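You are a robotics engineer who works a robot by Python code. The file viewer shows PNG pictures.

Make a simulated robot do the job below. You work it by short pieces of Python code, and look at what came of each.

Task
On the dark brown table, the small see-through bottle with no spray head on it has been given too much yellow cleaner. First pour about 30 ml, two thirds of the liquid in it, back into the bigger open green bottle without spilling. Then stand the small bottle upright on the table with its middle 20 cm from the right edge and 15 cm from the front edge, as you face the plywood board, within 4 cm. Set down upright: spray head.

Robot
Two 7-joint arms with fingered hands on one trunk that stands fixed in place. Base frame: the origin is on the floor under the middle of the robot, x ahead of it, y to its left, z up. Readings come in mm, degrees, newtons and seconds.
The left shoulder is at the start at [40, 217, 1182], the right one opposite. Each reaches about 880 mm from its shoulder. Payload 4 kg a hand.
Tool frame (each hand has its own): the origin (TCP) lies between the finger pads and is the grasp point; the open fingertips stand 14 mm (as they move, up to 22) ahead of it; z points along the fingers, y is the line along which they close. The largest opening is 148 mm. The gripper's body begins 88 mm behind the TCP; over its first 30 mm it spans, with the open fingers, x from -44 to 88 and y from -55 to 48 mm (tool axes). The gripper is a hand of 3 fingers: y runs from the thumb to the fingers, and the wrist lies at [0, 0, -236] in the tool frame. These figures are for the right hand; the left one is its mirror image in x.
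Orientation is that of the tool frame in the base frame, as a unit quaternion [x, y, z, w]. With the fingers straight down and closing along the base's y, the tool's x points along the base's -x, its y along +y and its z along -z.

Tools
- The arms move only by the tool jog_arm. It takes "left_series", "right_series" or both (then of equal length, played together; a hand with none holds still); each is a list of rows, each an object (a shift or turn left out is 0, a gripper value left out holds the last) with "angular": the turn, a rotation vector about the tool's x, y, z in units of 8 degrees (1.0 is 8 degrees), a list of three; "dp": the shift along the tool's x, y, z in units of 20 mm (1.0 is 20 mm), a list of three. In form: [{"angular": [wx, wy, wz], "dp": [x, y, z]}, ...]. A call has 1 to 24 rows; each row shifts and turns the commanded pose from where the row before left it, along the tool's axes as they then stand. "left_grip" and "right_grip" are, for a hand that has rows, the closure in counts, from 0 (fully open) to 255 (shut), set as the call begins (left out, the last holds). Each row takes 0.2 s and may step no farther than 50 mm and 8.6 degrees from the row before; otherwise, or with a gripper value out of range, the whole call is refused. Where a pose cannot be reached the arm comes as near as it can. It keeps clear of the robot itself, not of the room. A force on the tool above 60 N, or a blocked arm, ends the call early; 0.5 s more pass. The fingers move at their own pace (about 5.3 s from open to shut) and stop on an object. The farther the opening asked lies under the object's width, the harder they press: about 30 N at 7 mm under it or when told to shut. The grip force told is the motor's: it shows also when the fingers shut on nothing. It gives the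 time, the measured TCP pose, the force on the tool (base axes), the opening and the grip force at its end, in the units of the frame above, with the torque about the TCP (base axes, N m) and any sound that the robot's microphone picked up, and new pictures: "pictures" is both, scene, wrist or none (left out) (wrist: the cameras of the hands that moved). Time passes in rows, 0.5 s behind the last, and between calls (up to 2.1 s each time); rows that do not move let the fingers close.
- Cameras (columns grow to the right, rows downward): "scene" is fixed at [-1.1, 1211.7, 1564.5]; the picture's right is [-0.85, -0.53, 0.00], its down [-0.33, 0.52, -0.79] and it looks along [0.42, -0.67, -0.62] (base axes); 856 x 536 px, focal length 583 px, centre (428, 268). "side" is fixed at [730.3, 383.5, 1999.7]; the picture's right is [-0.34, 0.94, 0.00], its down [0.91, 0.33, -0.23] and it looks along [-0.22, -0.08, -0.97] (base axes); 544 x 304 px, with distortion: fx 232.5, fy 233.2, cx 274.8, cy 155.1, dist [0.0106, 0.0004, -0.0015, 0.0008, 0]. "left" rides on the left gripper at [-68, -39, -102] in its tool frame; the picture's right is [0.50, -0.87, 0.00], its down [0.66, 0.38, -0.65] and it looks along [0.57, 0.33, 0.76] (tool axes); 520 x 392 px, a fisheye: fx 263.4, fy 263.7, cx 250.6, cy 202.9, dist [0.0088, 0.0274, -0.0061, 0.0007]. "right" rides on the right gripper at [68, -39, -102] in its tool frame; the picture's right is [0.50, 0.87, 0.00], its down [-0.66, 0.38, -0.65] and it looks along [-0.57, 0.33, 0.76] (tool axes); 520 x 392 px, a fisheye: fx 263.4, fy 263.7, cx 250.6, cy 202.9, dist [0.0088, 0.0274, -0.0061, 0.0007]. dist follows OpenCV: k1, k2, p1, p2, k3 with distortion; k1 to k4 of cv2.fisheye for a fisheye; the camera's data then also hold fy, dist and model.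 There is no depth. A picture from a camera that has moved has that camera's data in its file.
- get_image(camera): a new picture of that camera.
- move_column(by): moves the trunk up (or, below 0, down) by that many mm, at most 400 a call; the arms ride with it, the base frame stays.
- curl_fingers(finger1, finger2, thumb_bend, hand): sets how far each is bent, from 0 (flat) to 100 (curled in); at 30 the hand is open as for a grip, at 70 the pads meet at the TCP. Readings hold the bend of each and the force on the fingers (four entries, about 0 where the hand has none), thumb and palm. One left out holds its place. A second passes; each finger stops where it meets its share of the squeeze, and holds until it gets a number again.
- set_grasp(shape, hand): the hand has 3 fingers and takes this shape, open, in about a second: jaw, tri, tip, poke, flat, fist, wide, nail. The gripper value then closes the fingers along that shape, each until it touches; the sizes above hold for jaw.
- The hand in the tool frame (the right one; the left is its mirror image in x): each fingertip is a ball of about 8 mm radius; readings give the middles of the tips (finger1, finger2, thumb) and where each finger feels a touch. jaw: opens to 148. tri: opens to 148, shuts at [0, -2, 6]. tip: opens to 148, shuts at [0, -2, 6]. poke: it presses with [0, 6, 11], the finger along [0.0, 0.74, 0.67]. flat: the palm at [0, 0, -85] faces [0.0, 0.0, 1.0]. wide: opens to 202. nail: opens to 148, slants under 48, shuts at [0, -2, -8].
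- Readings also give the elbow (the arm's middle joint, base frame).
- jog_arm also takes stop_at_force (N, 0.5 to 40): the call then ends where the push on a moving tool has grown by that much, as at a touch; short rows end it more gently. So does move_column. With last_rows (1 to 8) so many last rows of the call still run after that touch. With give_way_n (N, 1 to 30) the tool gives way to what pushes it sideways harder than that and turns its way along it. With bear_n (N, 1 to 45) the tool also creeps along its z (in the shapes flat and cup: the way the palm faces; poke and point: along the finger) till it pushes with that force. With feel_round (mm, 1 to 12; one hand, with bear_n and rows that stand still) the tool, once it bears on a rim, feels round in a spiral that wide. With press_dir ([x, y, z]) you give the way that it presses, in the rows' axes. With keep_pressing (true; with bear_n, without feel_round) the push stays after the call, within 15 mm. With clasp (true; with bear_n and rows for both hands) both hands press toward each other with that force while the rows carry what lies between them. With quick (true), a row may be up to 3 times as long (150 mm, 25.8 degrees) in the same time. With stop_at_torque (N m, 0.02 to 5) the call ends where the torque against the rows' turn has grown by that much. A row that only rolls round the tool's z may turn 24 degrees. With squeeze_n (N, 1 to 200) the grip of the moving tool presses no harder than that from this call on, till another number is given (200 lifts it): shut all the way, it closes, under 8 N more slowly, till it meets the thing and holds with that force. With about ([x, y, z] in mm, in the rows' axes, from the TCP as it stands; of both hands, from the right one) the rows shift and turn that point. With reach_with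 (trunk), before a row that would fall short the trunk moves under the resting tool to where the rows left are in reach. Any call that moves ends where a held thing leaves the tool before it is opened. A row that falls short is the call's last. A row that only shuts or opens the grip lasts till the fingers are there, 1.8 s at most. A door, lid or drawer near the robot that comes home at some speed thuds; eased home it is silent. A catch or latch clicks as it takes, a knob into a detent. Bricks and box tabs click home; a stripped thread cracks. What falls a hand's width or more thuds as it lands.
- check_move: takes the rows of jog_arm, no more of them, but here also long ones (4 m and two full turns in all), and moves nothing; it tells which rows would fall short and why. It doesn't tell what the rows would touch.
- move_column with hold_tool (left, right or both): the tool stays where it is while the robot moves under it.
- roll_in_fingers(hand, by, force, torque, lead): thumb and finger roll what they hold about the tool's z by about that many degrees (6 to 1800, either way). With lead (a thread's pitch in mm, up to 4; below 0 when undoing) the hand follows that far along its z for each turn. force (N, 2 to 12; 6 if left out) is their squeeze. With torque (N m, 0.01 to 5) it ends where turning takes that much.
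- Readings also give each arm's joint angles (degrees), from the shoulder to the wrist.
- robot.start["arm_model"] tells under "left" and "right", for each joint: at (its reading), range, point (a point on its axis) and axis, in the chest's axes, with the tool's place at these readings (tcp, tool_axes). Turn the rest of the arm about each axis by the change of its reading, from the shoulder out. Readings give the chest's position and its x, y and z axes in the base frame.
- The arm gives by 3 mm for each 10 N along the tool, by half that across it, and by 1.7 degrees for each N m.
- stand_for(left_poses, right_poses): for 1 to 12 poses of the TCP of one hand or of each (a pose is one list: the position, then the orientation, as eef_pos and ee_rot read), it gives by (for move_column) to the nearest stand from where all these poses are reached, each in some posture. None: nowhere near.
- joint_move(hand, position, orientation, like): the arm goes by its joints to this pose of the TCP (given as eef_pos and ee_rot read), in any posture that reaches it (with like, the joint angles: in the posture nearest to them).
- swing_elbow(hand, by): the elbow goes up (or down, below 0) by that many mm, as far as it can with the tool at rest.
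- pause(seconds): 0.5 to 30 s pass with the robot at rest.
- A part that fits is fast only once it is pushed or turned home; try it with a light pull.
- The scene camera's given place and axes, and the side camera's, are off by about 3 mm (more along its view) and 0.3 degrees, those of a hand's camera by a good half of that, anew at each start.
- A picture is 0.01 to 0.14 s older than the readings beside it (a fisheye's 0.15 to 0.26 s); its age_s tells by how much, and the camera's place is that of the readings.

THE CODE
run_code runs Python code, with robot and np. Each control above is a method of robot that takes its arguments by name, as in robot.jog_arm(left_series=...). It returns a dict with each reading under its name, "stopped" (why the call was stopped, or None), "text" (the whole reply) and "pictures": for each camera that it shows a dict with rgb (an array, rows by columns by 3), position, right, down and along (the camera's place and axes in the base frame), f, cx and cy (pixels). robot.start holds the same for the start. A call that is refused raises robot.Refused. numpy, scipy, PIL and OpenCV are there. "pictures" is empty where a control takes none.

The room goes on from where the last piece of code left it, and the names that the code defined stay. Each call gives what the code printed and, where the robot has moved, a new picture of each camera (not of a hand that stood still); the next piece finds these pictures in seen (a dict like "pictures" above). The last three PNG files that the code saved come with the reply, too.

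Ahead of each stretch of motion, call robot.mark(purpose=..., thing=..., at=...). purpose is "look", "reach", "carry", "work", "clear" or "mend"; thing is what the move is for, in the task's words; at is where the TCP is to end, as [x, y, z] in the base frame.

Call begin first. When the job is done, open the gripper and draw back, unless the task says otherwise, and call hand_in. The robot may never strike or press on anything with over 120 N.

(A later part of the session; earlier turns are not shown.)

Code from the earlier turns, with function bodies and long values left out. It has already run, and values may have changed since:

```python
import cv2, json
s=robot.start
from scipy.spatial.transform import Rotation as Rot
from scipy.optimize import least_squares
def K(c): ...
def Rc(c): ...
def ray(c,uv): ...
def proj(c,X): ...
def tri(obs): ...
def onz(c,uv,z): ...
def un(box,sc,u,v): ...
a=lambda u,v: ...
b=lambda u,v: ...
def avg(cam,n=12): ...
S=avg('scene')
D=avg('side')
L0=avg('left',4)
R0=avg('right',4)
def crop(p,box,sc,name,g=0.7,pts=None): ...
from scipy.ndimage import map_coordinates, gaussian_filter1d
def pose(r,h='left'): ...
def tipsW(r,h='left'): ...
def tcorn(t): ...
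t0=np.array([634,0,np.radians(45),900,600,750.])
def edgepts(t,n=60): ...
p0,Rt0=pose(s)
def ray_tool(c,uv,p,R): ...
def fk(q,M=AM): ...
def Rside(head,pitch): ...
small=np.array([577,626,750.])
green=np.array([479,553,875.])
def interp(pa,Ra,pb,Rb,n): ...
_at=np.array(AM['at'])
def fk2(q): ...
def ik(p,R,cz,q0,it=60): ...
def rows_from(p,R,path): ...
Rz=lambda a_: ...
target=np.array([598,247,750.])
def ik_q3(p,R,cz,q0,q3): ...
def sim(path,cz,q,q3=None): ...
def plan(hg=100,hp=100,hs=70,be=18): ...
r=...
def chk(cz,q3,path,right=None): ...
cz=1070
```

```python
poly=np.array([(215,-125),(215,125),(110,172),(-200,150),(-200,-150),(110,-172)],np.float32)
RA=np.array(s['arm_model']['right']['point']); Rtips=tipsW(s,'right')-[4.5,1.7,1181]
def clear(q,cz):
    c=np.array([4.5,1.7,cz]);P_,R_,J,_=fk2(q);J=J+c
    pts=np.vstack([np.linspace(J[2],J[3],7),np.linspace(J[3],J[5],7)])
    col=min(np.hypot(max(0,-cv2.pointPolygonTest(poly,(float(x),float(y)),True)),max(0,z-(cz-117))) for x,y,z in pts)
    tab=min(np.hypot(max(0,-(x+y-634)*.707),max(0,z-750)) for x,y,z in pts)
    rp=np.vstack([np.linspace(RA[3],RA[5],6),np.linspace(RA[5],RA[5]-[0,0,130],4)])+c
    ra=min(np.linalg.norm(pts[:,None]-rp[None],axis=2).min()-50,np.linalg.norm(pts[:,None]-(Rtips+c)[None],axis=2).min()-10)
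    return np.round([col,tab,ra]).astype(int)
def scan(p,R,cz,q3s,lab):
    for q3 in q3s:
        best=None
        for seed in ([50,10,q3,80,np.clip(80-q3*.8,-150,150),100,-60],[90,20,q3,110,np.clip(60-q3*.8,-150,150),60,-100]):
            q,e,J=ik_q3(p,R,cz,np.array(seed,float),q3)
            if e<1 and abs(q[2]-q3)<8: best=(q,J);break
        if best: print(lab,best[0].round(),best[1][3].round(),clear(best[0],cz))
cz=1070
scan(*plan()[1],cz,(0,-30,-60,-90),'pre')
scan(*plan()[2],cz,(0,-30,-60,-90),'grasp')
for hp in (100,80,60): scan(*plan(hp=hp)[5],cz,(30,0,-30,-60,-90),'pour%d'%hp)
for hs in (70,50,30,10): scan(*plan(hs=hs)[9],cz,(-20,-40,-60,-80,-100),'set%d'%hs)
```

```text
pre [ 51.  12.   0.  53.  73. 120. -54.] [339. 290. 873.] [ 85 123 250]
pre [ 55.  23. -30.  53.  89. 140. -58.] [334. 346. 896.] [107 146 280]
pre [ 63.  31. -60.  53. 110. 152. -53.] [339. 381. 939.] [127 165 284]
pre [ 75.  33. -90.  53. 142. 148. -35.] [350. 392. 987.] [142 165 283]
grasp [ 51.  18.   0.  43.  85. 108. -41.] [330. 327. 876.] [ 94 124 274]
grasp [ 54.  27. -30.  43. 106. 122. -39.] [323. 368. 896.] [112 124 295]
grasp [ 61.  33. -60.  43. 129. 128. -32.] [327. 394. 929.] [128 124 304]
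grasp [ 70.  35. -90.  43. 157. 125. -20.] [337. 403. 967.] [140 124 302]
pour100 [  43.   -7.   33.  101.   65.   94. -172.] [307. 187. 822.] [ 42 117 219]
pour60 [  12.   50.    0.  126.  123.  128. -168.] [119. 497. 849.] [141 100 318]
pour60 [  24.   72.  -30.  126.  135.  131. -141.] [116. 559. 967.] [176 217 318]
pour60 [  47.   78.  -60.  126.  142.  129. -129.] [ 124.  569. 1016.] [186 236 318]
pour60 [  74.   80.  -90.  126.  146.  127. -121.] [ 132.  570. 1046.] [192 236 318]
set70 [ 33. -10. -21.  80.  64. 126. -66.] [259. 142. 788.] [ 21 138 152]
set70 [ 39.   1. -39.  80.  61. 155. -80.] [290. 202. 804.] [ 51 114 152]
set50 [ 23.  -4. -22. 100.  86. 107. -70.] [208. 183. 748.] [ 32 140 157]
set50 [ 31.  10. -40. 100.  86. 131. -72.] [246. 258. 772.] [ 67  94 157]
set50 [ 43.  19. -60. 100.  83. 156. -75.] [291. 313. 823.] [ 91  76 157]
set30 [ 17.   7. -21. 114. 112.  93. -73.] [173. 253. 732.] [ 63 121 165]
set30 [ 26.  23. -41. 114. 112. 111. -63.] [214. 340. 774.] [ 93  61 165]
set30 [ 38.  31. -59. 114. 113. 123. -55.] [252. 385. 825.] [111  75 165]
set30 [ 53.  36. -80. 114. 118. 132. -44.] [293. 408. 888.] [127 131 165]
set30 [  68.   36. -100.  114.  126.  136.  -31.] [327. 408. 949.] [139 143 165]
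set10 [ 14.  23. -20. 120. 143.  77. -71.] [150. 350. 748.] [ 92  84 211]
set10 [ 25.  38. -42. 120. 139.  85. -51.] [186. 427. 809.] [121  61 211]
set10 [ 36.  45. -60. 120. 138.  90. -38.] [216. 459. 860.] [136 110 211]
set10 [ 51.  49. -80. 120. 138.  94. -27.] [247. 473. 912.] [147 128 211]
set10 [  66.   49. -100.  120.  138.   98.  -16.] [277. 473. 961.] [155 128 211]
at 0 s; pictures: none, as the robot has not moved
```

```python
cz=1060
for ph,hh,pt_ in (((585,540,940),88,16),((590,540,920),92,16),((575,545,960),85,18)):
    Rh=Rside(hh,pt_);ph=np.array(ph,float)
    q,e,J=ik_q3(ph,Rh,cz,np.array([63,31,-60,53,110,140,-53.]),-60);print(q.round(),e.round(1),J[3].round(),clear(q,cz))
    for k in np.linspace(0,1,11):
        qq=_at+(q-_at)*k;P_,R_,J,_=fk2(qq);print('    ',(P_+[4.5,1.7,cz]).round(),R_[:,2].round(2),clear(qq,cz))
path=plan(hg=98,hp=60,hs=20);path[0]=(ph,Rh);path[7]=(np.array([480,440,960.]),Rside(40,18))
sim(path,cz,q)
```

```text
[ 63.  36. -50.  75.  88. 164. -84.] 0.0 [324. 414. 942.] [135 192 241]
     [ 159.  586. 1064.] [ 0.01  0.   -1.  ] [192 408 306]
     [ 162.  622. 1110.] [-0.03  0.23 -0.97] [185 397 306]
     [ 177.  647. 1162.] [-0.09  0.45 -0.89] [178 386 299]
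     [ 211.  659. 1214.] [-0.13  0.64 -0.76] [171 373 294]
     [ 264.  657. 1256.] [-0.15  0.78 -0.6 ] [164 357 291]
     [ 333.  643. 1276.] [-0.12  0.88 -0.45] [158 339 289]
     [ 411.  620. 1268.] [-0.07  0.94 -0.33] [152 318 289]
     [ 486.  594. 1226.] [-0.01  0.97 -0.26] [147 292 291]
     [ 547.  570. 1152.] [ 0.04  0.97 -0.23] [142 258 280]
     [ 582.  551. 1053.] [ 0.06  0.97 -0.25] [138 224 264]
     [585. 540. 940.] [ 0.03  0.96 -0.28] [135 192 241]
[ 67.  35. -58.  67.  95. 164. -76.] 0.0 [336. 405. 956.] [137 206 249]
     [ 159.  586. 1064.] [ 0.01  0.   -1.  ] [192 408 306]
     [ 164.  626. 1118.] [-0.03  0.26 -0.97] [185 398 306]
     [ 184.  651. 1179.] [-0.08  0.49 -0.87] [179 388 300]
     [ 224.  660. 1237.] [-0.12  0.68 -0.72] [172 376 295]
     [ 286.  653. 1281.] [-0.12  0.82 -0.56] [166 363 291]
     [ 363.  633. 1298.] [-0.08  0.91 -0.41] [160 346 287]
     [ 445.  606. 1280.] [-0.03  0.95 -0.31] [154 326 285]
     [ 521.  578. 1226.] [ 0.03  0.97 -0.25] [149 304 284]
     [ 576.  555. 1141.] [ 0.05  0.97 -0.24] [144 272 275]
     [ 601.  542. 1034.] [ 0.04  0.96 -0.26] [140 238 257]
     [590. 540. 920.] [-0.03  0.96 -0.28] [137 206 249]
[ 60.  37. -41.  82.  85. 164. -92.] 0.0 [314. 422. 933.] [134 183 246]
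     [ 159.  586. 1064.] [ 0.01  0.   -1.  ] [192 408 306]
     [ 161.  619. 1102.] [-0.03  0.21 -0.98] [185 397 305]
     [ 174.  644. 1148.] [-0.09  0.42 -0.9 ] [177 385 299]
     [ 202.  658. 1194.] [-0.13  0.6  -0.79] [170 371 294]
     [ 248.  661. 1233.] [-0.15  0.75 -0.64] [163 353 292]
     [ 310.  652. 1255.] [-0.14  0.86 -0.5 ] [157 334 291]
     [ 382.  634. 1253.] [-0.09  0.92 -0.37] [150 312 292]
     [ 456.  611. 1220.] [-0.02  0.96 -0.29] [145 282 295]
     [ 519.  585. 1157.] [ 0.05  0.97 -0.26] [140 248 290]
     [ 562.  563. 1068.] [ 0.09  0.96 -0.27] [137 215 277]
     [575. 545. 960.] [ 0.08  0.95 -0.31] [134 183 246]
   [571. 549. 842.] [ 58.  30. -48.  59.  97. 153. -62.] 0.0 [328. 383. 908.] [602. 327. 915.]
   [561. 615. 801.] [ 54.  32. -41.  50. 113. 128. -41.] 0.2 [314. 393. 894.] [593. 393. 874.]
   [561. 615. 941.] [ 65.  38. -45.  63. 101. 150. -71.] 0.2 [321. 427. 957.] [ 593.  393. 1014.]
   [442. 572. 907.] [ 33.  75. -41. 128. 135. 137. -93.] 0.0 [121. 564. 980.] [331. 380. 987.]
   [449. 583. 906.] [  40.   77.  -49.  126.  141.  131. -134.] 0.1 [121. 568. 997.] [338. 391. 986.]
   [442. 572. 907.] [ 33.  75. -41. 128. 135. 137. -93.] 0.1 [121. 564. 981.] [331. 380. 988.]
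   [480. 440. 960.] [ 41.  61. -37. 141. 122. 150. -78.] 0.0 [186. 527. 933.] [ 308.  296. 1033.]
   [584. 260. 841.] [ 35.  35. -48. 123. 127. 112. -60.] 0.0 [237. 409. 820.] [374. 183. 914.]
   [584. 260. 801.] [ 31.  35. -50. 119. 126. 105. -53.] 0.0 [220. 407. 806.] [373. 183. 874.]
at 0 s; pictures: none, as the robot has not moved
```

```python
HG,BE=98,18
Rg=Rside(HG,BE); gc=np.array([0,-24,8.]); pg=small+[0,0,48]-Rg@gc
pre=pg-70*Rg[:,2]+[0,0,12]; ph=pre+[0,0,120]
q,e,J=ik_q3(ph,Rg,1181,np.array([58,30,-48,59,97,153,-62.]),-42);print(ph,q.round(),e)
def show(r):
    print('stopped:',r['stopped'])
    for l in r['text'].split('\n'):
        if not l.startswith('right_'): print(l)
robot.mark(purpose='reach',thing='small see-through bottle',at=pg.round().tolist())
r=robot.curl_fingers(finger1=64,finger2=64,thumb_bend=38,hand='left');show(r)
try:
    r=robot.joint_move(hand='left',position=ph.tolist(),orientation=Rot.from_matrix(Rg).as_quat().tolist(),like=q.tolist());show(r)
except robot.Refused as ex: print('refused',ex)
```

```text
[563.55776215 549.1993754  954.10332556] [ 55.  30. -44.  61.  94. 153. -63.] 0.000718636657802235
stopped: None
clock: 2.0
left_eef_pos: [163.8, 586.5, 1181.4]
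left_ee_rot: [0.0, 1.0, -0.001, -0.001]
left_force: [-0.1, -0.6, -0.5]
left_mean force: [0.04, -0.05, 0.06]
left_torque: [-0.01, 0.01, 0.0]
left_gripper_width: 63.5
left_gripper_force: 0.0
left_shape: fingers
left_bend: [64.0, 64.0, 40.0]
left_finger forces: [0.1, 0.1, 0.0, 0.0, 0.0, 0.1]
left_fingertips: [[-17.3, 9.8, 6.1], [16.9, 10.0, 5.7], [0.3, -67.2, 5.8]]
left_joint angles: [122.2, 19.0, 63.0, 102.3, 16.5, 119.4, 98.8]
left_elbow: [316.3, 361.6, 1370.6]
trunk travel left (down, up): [-353.0, 153.0]
chest position: [4.5, 1.6, 1180.9]
chest axes: [[1.0, 0.0, -0.0041], [0.0, 1.0, -0.0017], [0.0041, 0.0017, 1.0]]
stopped: None
clock: 7.6
left_eef_pos: [564.7, 549.3, 953.3]
left_ee_rot: [0.613, -0.53, -0.443, -0.384]
left_force: [-0.7, -0.8, 0.5]
left_torque: [-0.01, -0.03, -0.02]
left_gripper_width: 63.6
left_gripper_force: 0.0
left_shape: fingers
left_bend: [64.0, 64.0, 40.0]
left_finger forces: [0.0, 0.1, 0.0, 0.0, 0.0, 0.0]
left_fingertips: [[-16.9, 9.2, 5.7], [17.9, 9.1, 5.4], [0.3, -67.2, 5.8]]
left_joint angles: [53.5, 29.3, -38.5, 63.1, 87.7, 154.4, -67.3]
left_elbow: [316.1, 378.2, 1006.5]
trunk travel left (down, up): [-353.0, 153.0]
chest position: [5.8, 1.6, 1181.8]
chest axes: [[1.0, 0.0, -0.005], [0.0, 1.0, -0.0014], [0.005, 0.0014, 1.0]]
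at 8 s; pictures: scene, left, side
```

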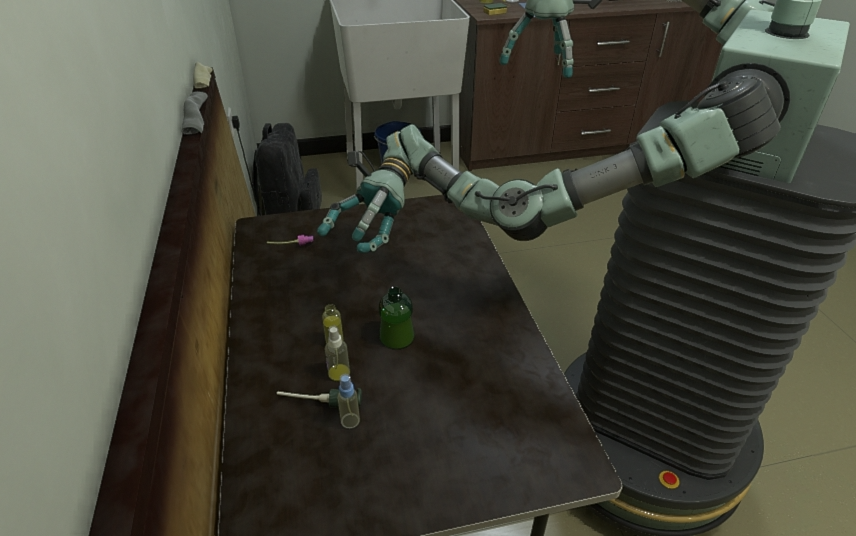

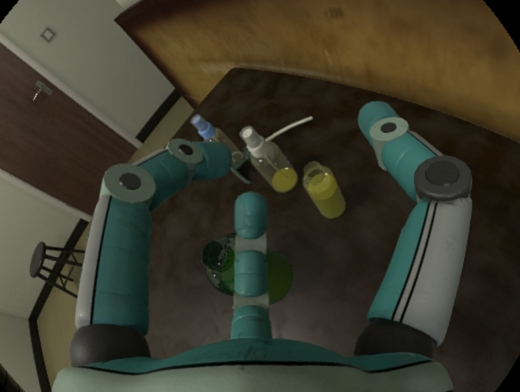

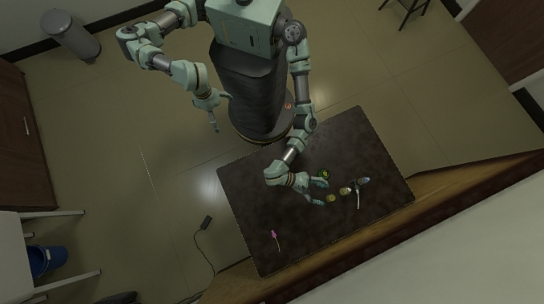

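```python
r1=r;L1=avg('left',8);S1=avg('scene',8);p1,Rt1=pose(r1)
for nm,ang,pts in (('f1',150,[(130,181),(185,150)]),('th',-90,[(441,173),(388,127)])):
    e=np.array([np.cos(np.radians(ang)),np.sin(np.radians(ang)),0]); n=np.cross([0,0,1],e)
    for u,v in pts:
        o,d=ray_tool(L1,(u,v),p1,Rt1); sg=np.sign(o@n)
        X=o+d*(sg*10-o@n)/(d@n); print(nm,round(X@e,1),round(X[2],1))
print(Rt1.T@(L1['position']-p1),Rt1.T@Rc(L1)); print(Rt0.T@(L0['position']-p0),Rt0.T@Rc(L0))
def circ(c,rad,n=24,ax=(0,0,1)):
    ax=np.array(ax,float);ax/=np.linalg.norm(ax);e1=np.cross(ax,[0,1,0] if abs(ax[1])<.9 else [1,0,0]);e1/=np.linalg.norm(e1);e2=np.cross(ax,e1)
    t=np.linspace(0,2*np.pi,n,endpoint=False);return np.array(c)+rad*(np.outer(np.cos(t),e1)+np.outer(np.sin(t),e2))
pts=np.vstack([circ(small,17.5),circ(small+[0,0,92],9),circ(green,12),circ(green-[0,0,125],33)])
crop(L1,(180,105,360,315),6,'a.png',0.6,proj(L1,pts))
crop(L1,(290,150,360,225),14,'b.png',0.6)
crop(L1,(190,225,260,305),14,'c.png',0.5)
```

```text
f1 48.9 -41.7
f1 36.5 -12.8
th 67.5 -49.7
th 64.5 -17.4
[ -66.79897498  -37.64938733 -102.31466452] [[ 5.00409888e-01  6.55154080e-01  5.66006250e-01]
 [-8.65788541e-01  3.78955740e-01  3.26806900e-01]
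 [-3.82442839e-04 -6.53579129e-01  7.56858095e-01]]
[ -68.698139    -38.401861   -100.96099628] [[ 0.49937658  0.65609497  0.56582897]
 [-0.86638297  0.37673981  0.3277921 ]
 [ 0.00189245 -0.65391628  0.75656455]]
at 8 s; pictures: a.png, b.png, c.png
```

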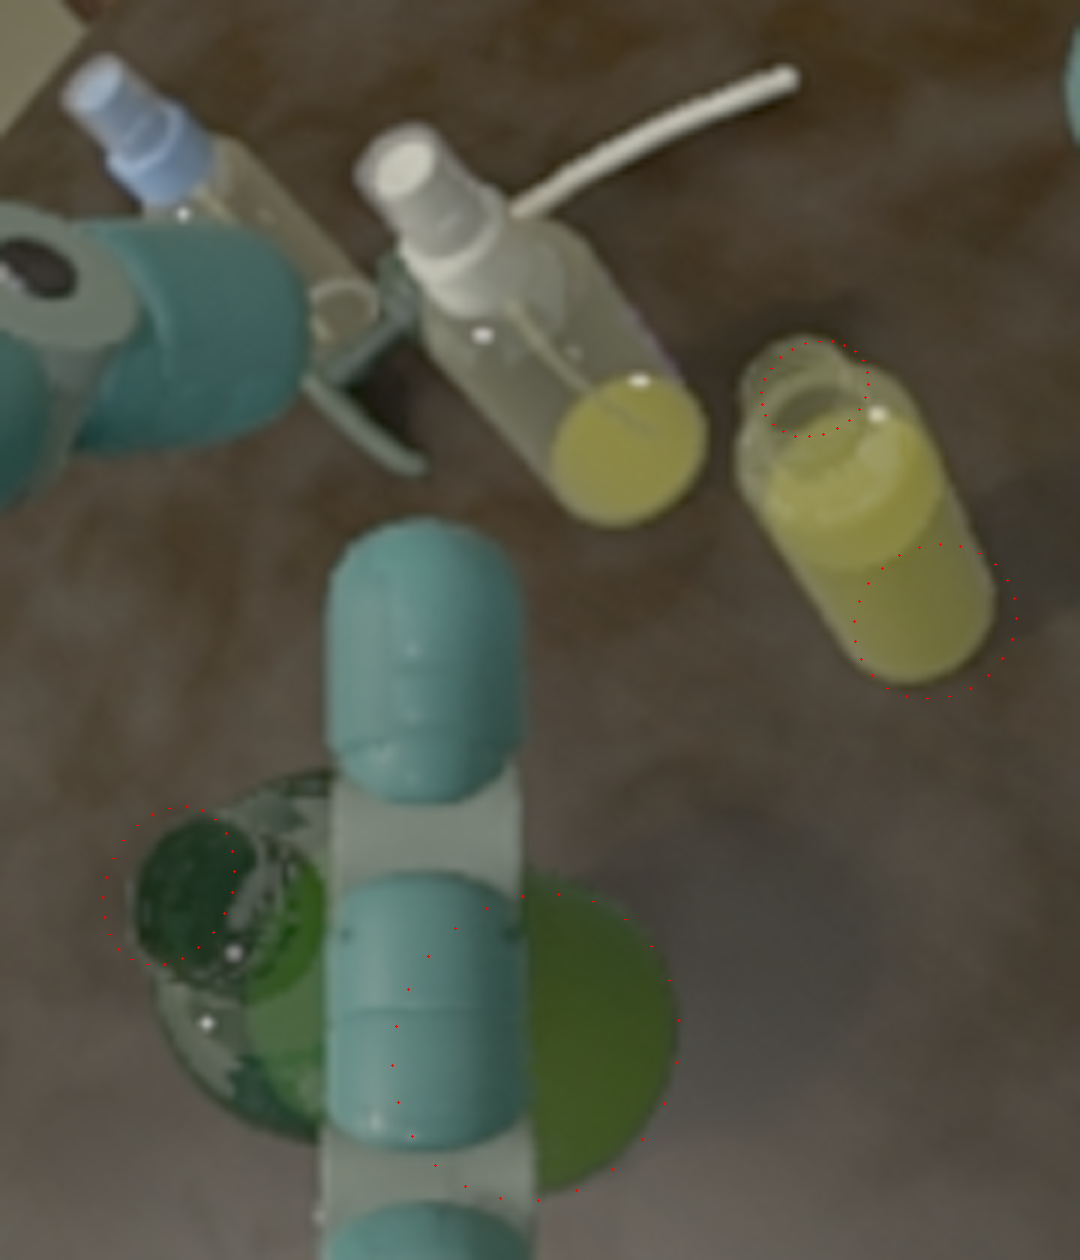

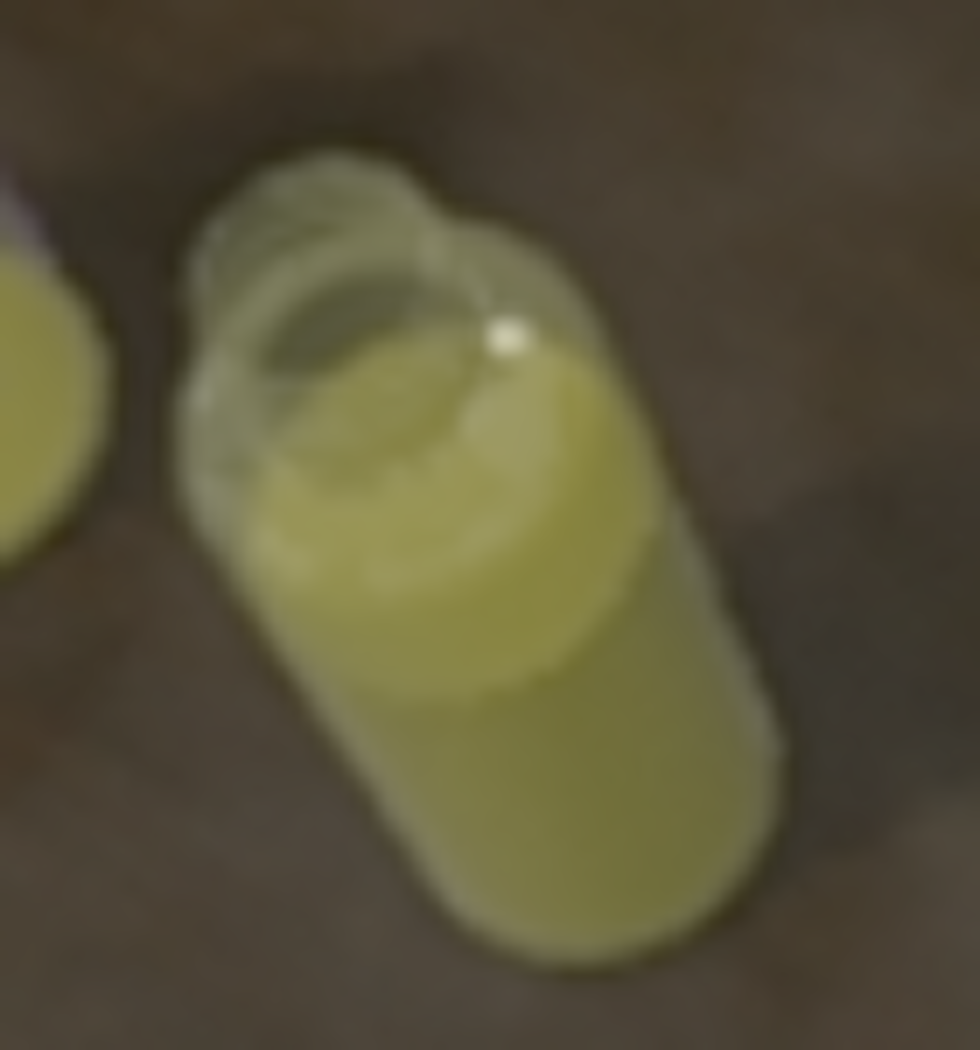

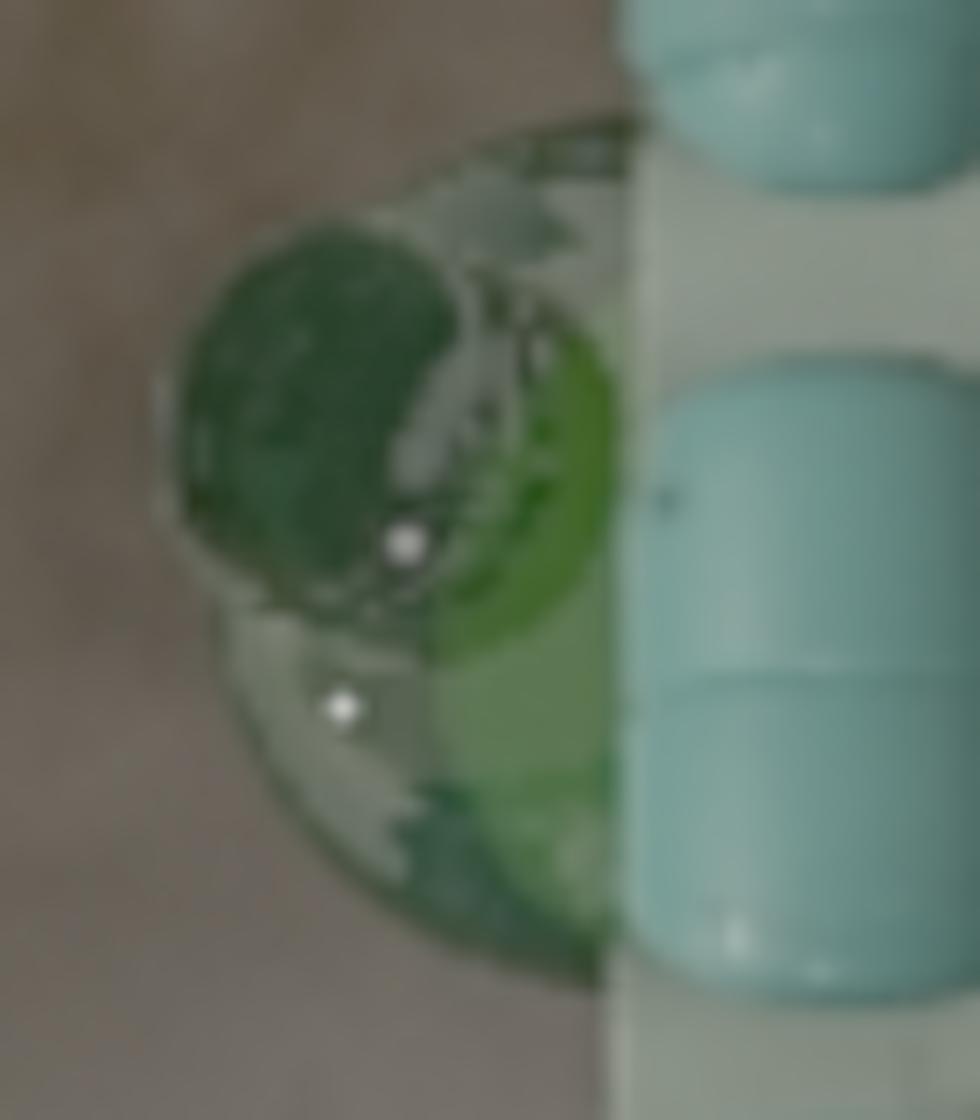

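```python
robot.mark(purpose='reach',thing='small see-through bottle',at=pg.round().tolist())
r=robot.move_column(by=-120);show(r)
r2=r;L2=avg('left',8);S2=avg('scene',8);D2=avg('side',8);p2,Rt2=pose(r2)
crop(L2,(130,60,380,300),5,'a.png',0.6,proj(L2,pts))
print(Rt2.T@(L2['position']-p2))
```

```text
stopped: None
clock: 9.7
left_eef_pos: [562.3, 548.9, 836.1]
left_ee_rot: [0.612, -0.529, -0.444, -0.385]
left_force: [-0.3, 0.0, -0.3]
left_torque: [0.04, 0.01, 0.0]
left_gripper_width: 63.6
left_gripper_force: 0.0
left_shape: fingers
left_bend: [64.0, 64.0, 40.0]
left_finger forces: [0.0, 0.0, 0.0, 0.1, 0.0, 0.0]
left_fingertips: [[-16.9, 9.2, 5.7], [17.9, 9.1, 5.4], [0.3, -67.2, 5.8]]
left_joint angles: [53.6, 29.4, -38.8, 63.2, 87.6, 154.8, -67.6]
left_elbow: [318.7, 379.0, 889.2]
trunk travel left (down, up): [-233.0, 273.0]
chest position: [4.3, 1.6, 1062.3]
chest axes: [[1.0, 0.0, -0.0047], [0.0, 1.0, -0.0013], [0.0047, 0.0013, 1.0]]
[ -66.76361476  -38.59326269 -101.09436097]
at 10 s; pictures: scene, right, left, side, a.png
```

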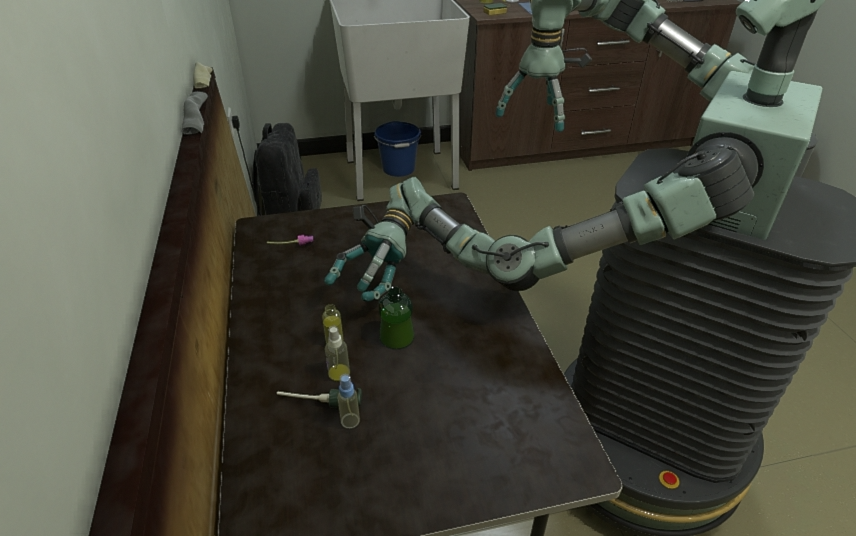

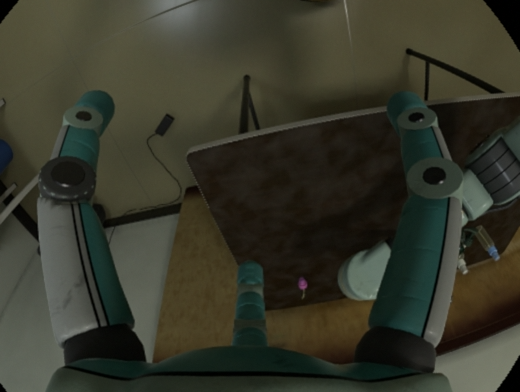

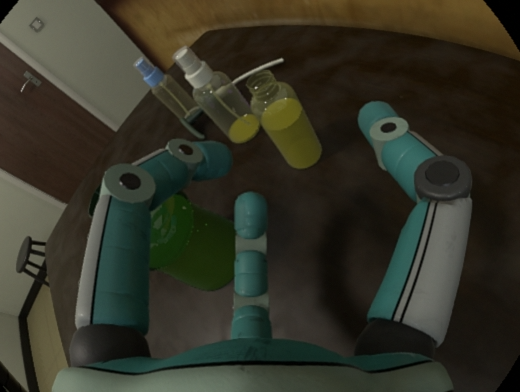

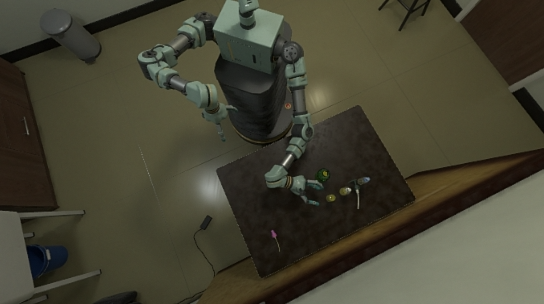

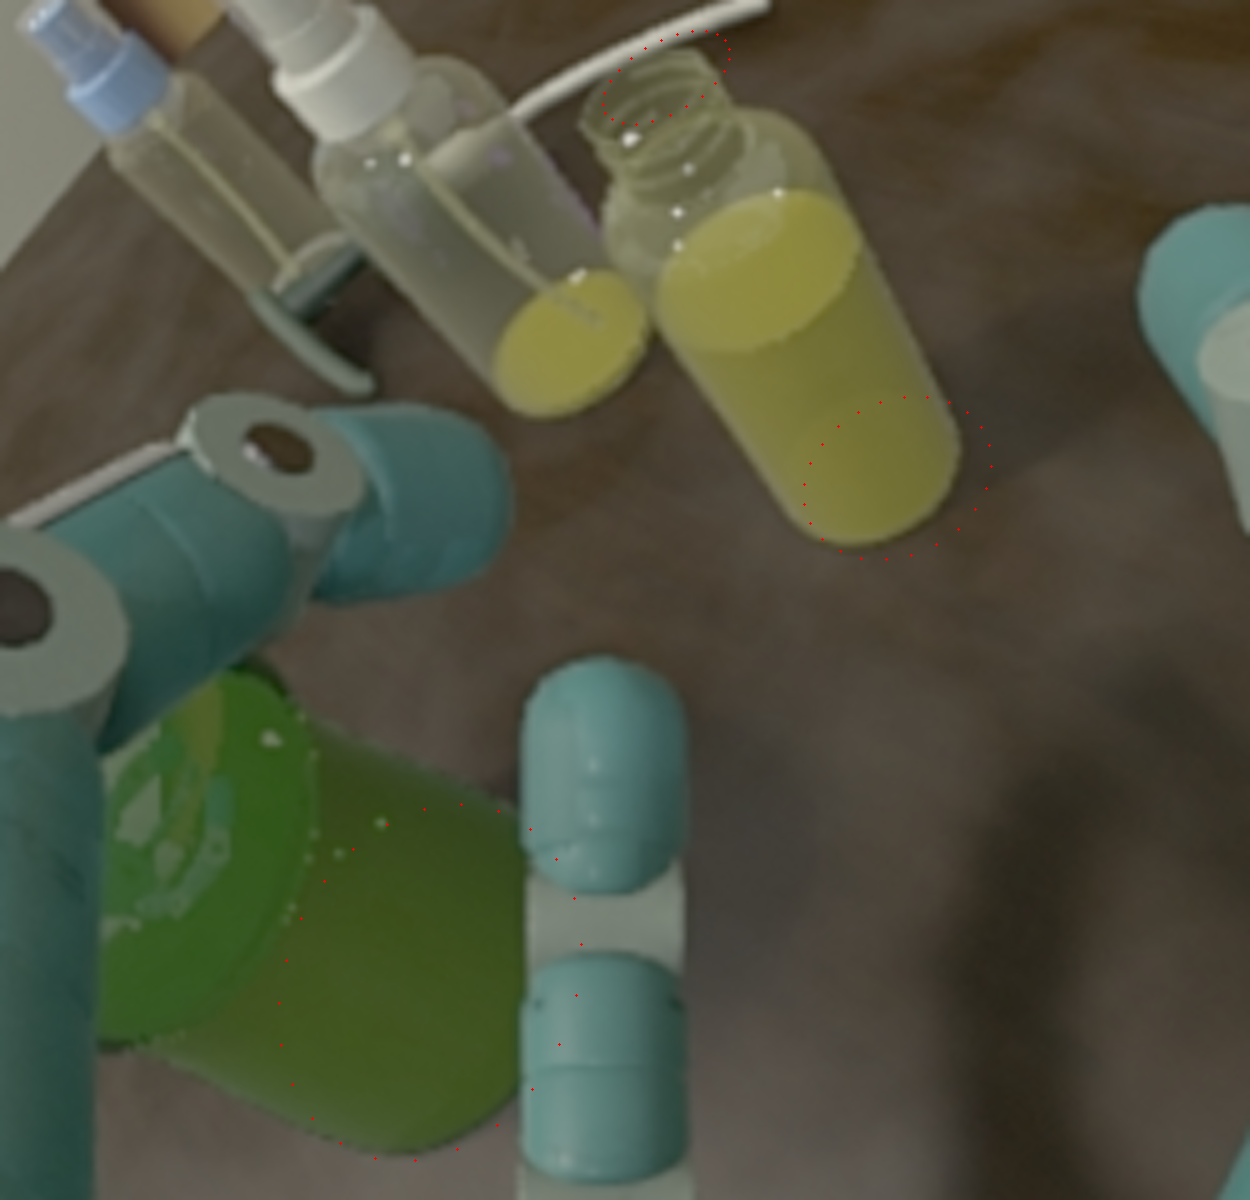

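```python
def vcam(c,X,f=1500,size=(800,1000),up=(0,0,1)):
    al=np.array(X,float)-c['position'];al/=np.linalg.norm(al);rt=np.cross(al,up);rt/=np.linalg.norm(rt);dn=np.cross(al,rt)
    v={'position':c['position'],'right':rt,'down':dn,'along':al,'f':f,'cx':size[0]/2,'cy':size[1]/2}
    U,V=np.meshgrid(np.arange(size[0]),np.arange(size[1]))
    d=al+((U-v['cx'])/f)[...,None]*rt+((V-v['cy'])/f)[...,None]*dn
    m=proj(c,c['position']+100*d.reshape(-1,3)).reshape(size[1],size[0],2).astype(np.float32)
    v['f32']=cv2.remap(c['f32'] if 'f32' in c else c['rgb'].astype(np.float32),m[...,0],m[...,1],cv2.INTER_CUBIC);v['size']=size;v['src']=c;return v
def vsave(v,name,g=.6,pts=None): crop(v,(0,0)+v['size'],1,name,g,None if pts is None else proj(v,pts))
def v2s(v,uv):
    o,d=ray(v,uv);return proj(v['src'],o+100*d)[0]
V2=vcam(L2,small+[-3,0,46],2000);vsave(V2,'a.png')
V1=vcam(L1,small+[-3,0,46],2600);vsave(V1,'b.png')
crop(L2,(120,35,300,150),7,'c.png',.7)
```

```text
at 10 s; pictures: a.png, b.png, c.png
```

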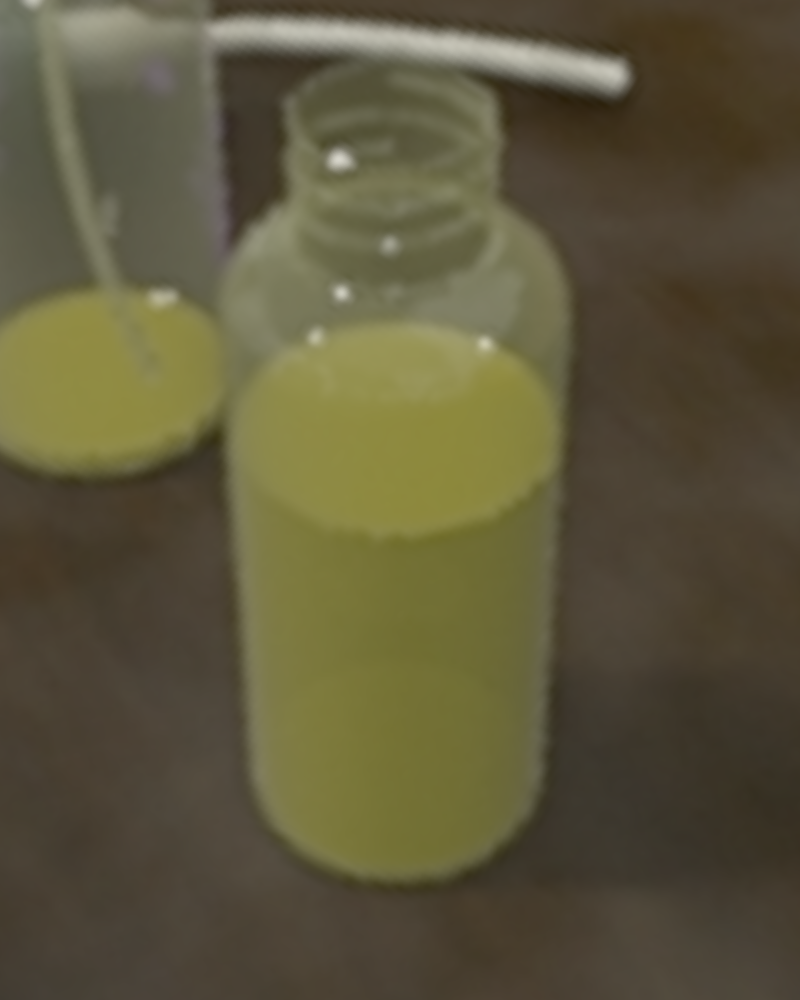

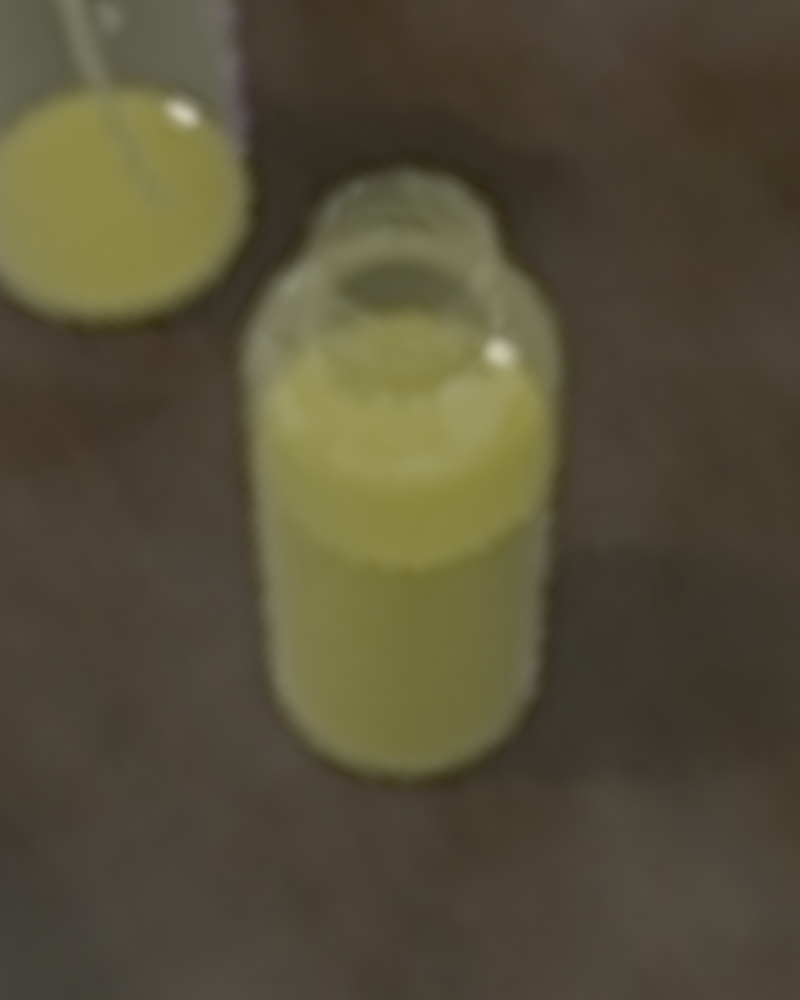

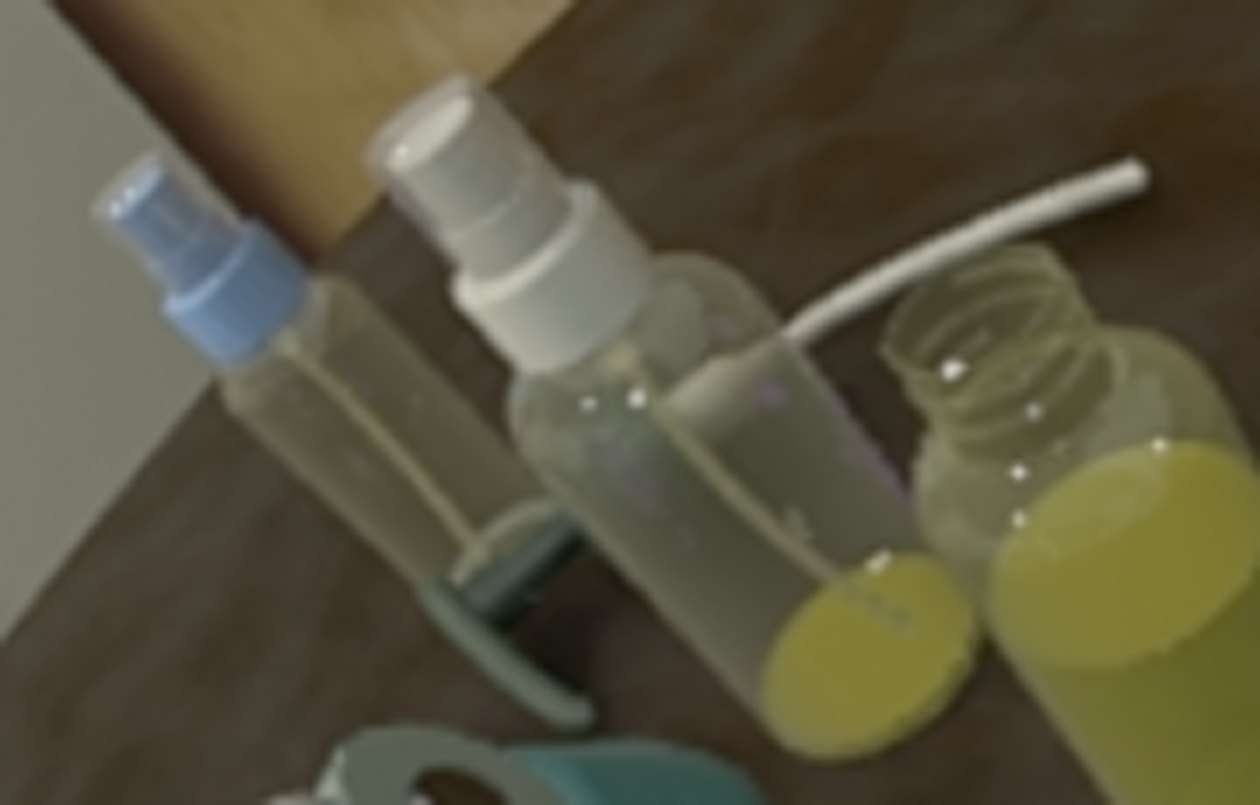

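```python
l1=lambda u,v:un((180,105),6,u,v);l2=lambda u,v:un((120,35),7,u,v);sc_=lambda u,v:un((310,275),10,u,v);dd=lambda u,v:un((305,160),14,u,v)
cams={'S':(S,'S'),'D':(D,'D'),'L0':(L0,'L'),'L1':(L1,'L'),'L2':(L2,'L'),'R0':(R0,'R'),'R2':(dict(seen['right']),'R')}
obs={'tube':{'L1':l1(793,76),'L2':l2(1141,173),'S':a(102,738),'D':dd(745,686)},
'white':{'L1':l1(402,167),'L2':l2(432,130),'S':sc_(235,547),'D':dd(625,418)},
'blue':{'L1':l1(95,87),'L2':l2(135,193),'S':sc_(355,1030),'D':dd(890,266)},
'spout':{'L1':l1(420,465),'L2':l2(585,713),'D':dd(607,318)},
'liq':{'L1':v2s(V1,(402,434)),'L2':v2s(V2,(395,422)),'S':sc_(219,466)},
'mouth':{'L1':v2s(V1,(405,243)),'L2':v2s(V2,(392,108)),'S':sc_(201,322)},
'bot':{'L1':v2s(V1,(405,657)),'L2':v2s(V2,(397,763))},
'wliq':{'L1':l1(629,448),'L2':l2(866,649),'S':sc_(292,970),'D':dd(535,441)},
'green':{'L1':un((190,225),14,325,410),'S':sc_(850,168),'D':dd(282,190)}}
def edge_obs(c,t):
    g=(c['f32'] if 'f32' in c else c['rgb'].astype(float)).mean(2);H,W=g.shape;out=[];C=tcorn(t);cen=C.mean(0)
    for i in range(4):
        for k in np.linspace(.05,.95,40):
            X=C[i]+(C[(i+1)%4]-C[i])*k
            if (X-c['position'])@c['along']<0.2*np.linalg.norm(X-c['position']): continue
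            u,u2,u3=proj(c,[X,X+(C[(i+1)%4]-C[i])*.005,X+(cen-X)*.02])
            if not(9<u[0]<W-9 and 9<u[1]<H-9):continue
            tt=(u2-u)/np.linalg.norm(u2-u);n=np.array([-tt[1],tt[0]]);n*=-np.sign(n@(u3-u))
            ss=np.arange(-7,7.01,.1);pr=np.mean([map_coordinates(g,(u+j*tt+ss[:,None]*n)[:,::-1].T,order=1) for j in (-2,-1,0,1,2)],0)
            gr=gaussian_filter1d(pr,5,order=1);m=gr.argmax()
            if gr[m]*10>10 and 10<m<130 and pr[:m-9].std()<8: out.append((i,k,u+ss[m]*n,n))
    return out
EO={k:edge_obs(cams[k][0],t0) for k in cams};print({k:len(v) for k,v in EO.items()})
def adj(c,x):
    c=dict(c);R=Rc(c);c['position']=c['position']+R@x[:3];R=R@Rot.from_rotvec(np.radians(x[3:6])).as_matrix()
    c['right'],c['down'],c['along']=R.T;return c
known=[]
def BA():
    G=['S','D','L','R'];H=[k for k in cams if k[0] in 'LR'];N=list(obs)
    sig={'S':[3,3,5,.3,.3,.3],'D':[3,3,5,.3,.3,.3],'L':[1,2,3,.2,.2,.2],'R':[2,2,3,.2,.2,.2]}
    x0=np.r_[np.zeros(24+6*len(H)),t0,np.concatenate([tri([(cams[k][0],v) for k,v in obs[n].items()])[0] for n in N])]
    def unp(x):
        C={}
        for k,(c,g) in cams.items():
            d=x[6*G.index(g):6*G.index(g)+6].copy()
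            if k in H:d+=x[24+6*H.index(k):30+6*H.index(k)]
            C[k]=adj(c,d)
        o=24+6*len(H);return C,x[o:o+6],x[o+6:].reshape(-1,3)
    def f(x):
        C,t,X=unp(x);res=[x[:24]/np.concatenate([sig[g] for g in G]),x[24:24+6*len(H)]/np.tile([.6,.6,.6,.08,.08,.08],len(H))]
        for n,Xi in zip(N,X):
            for k,uv in obs[n].items(): res.append((proj(C[k],Xi)[0]-uv)/(.6 if k[0]=='L' else .4))
        for k,Xi,uv,sg in known: res.append((proj(C[k],Xi)[0]-uv)/sg)
        T=tcorn(t)
        for k,eo in EO.items():
            if not eo: continue
            U=proj(C[k],[T[i]+(T[(i+1)%4]-T[i])*kk for i,kk,_,_ in eo]);res.append(((U-np.array([e[2] for e in eo]))*np.array([e[3] for e in eo])).sum(1)/2.0)
        return np.concatenate(res)
    r=least_squares(f,x0,loss='soft_l1',x_scale='jac');C,t,X=unp(r.x);sd=np.sqrt(np.diag(np.linalg.inv(r.jac.T@r.jac)))
    print(r.cost,r.x[:24].reshape(4,6).round(2),t.round(1),np.degrees(t[2]),sd[-3*len(N)-6:-3*len(N)].round(1))
    for n,Xi,sd_ in zip(N,X,sd[-3*len(N):].reshape(-1,3)): print(n,Xi.round(1),sd_.round(1),{k:(proj(C[k],Xi)[0]-uv).round(1).tolist() for k,uv in obs[n].items()})
    return C,t,dict(zip(N,X)),r.x
np.set_printoptions(suppress=True)
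C,tt,X,xb=BA()
```

```text
{'S': 111, 'D': 139, 'L0': 53, 'L1': 32, 'L2': 54, 'R0': 98, 'R2': 54}
45.27910147977107 [[ 1.62  0.14 -0.2  -0.18  0.21 -0.12]
 [-0.06  1.38  4.88 -0.1  -0.08  0.12]
 [ 0.89  1.4  -0.99 -0.24  0.07  0.24]
 [ 0.32  0.16  0.54 -0.28 -0.08 -0.05]] [634.6  -0.1   0.8 899.3 599.9 748.1] 44.90517673162437 [2.2 2.1 0.  2.8 2.1 2.3]
tube [575.3 783.  753.1] [1.4 1.8 2.3] {'L1': [-0.1, -0.2], 'L2': [0.4, -0.2], 'S': [0.5, 0.1], 'D': [0.1, 0.3]}
white [515.  685.9 859.7] [1.3 1.6 2. ] {'L1': [0.3, 0.0], 'L2': [-0.3, 0.0], 'S': [-0.0, 0.0], 'D': [0.0, 0.2]}
blue [431.9 758.3 856.7] [1.4 1.6 2. ] {'L1': [0.2, 0.2], 'L2': [-0.4, -0.3], 'S': [-0.0, 0.1], 'D': [-0.2, 0.0]}
spout [461.  697.9 753.6] [2.  2.5 3.1] {'L1': [-0.1, 0.1], 'L2': [-0.0, 0.0], 'D': [0.0, 0.2]}
liq [573.8 627.4 801.9] [1.3 1.6 2.2] {'L1': [0.1, -0.0], 'L2': [-0.0, -0.0], 'S': [0.1, 0.0]}
mouth [573.9 627.  838.2] [1.3 1.6 2. ] {'L1': [-0.2, 0.2], 'L2': [0.1, -0.1], 'S': [0.0, 0.0]}
bot [574.5 624.9 752.4] [1.5 2.9 4.3] {'L1': [-0.1, 0.0], 'L2': [0.1, -0.0]}
wliq [515.3 685.7 751.8] [1.3 1.6 2.3] {'L1': [-0.5, -0.2], 'L2': [0.2, 0.3], 'S': [0.0, -0.1], 'D': [0.1, 0.4]}
green [478.8 551.8 865. ] [1.4 1.4 2.1] {'L1': [0.2, -0.1], 'S': [0.2, -0.1], 'D': [0.3, -0.0]}
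at 10 s; pictures: none, as the robot has not moved
```

```python
print(L0['position'],L1['position'],L2['position'],seen['left']['position'])
ZT=748.3;small=np.array([573.9,627.1,ZT]);green=X['green'].copy()
V2=vcam(C['L2'],small+[0,0,46],2400,(800,1200))
prof=[(1,16.3),(53.6,16.4),(66,17),(77,9.3),(90,9.4)]
vsave(V2,'a.png',.6,np.vstack([circ(small+[0,0,h],rr,60) for h,rr in prof]))
Tc=tcorn(tt);uu=(Tc[1]-Tc[0])/tt[3];vv=(Tc[3]-Tc[0])/tt[4];target=Tc[0]+200*uu+150*vv;print(target)
for hp in (75,60,45):
  for hs in (30,10):
    path=plan(hg=98,hp=hp,hs=hs)[2:];path[5]=(np.array([500,440,930.]),Rside(35,18));path[3]=(path[3][0],path[3][1]@Rz(8))
    print(hp,hs,robot.check_move(left_series=rows_from(p2,Rt2,path))['text'].split('\n')[0])
```

```text
[ 232.1  549.4 1282.3] [ 612.8  479.2 1048.8] [611.2 479.7 930.9] [611.2 479.7 930.9]
[599.64025746 247.47771704 748.09926818]
75 30 every row is in reach
75 10 every row is in reach
60 30 every row is in reach
60 10 every row is in reach
45 30 every row is in reach
45 10 every row is in reach
at 10 s; pictures: scene, side, a.png
```

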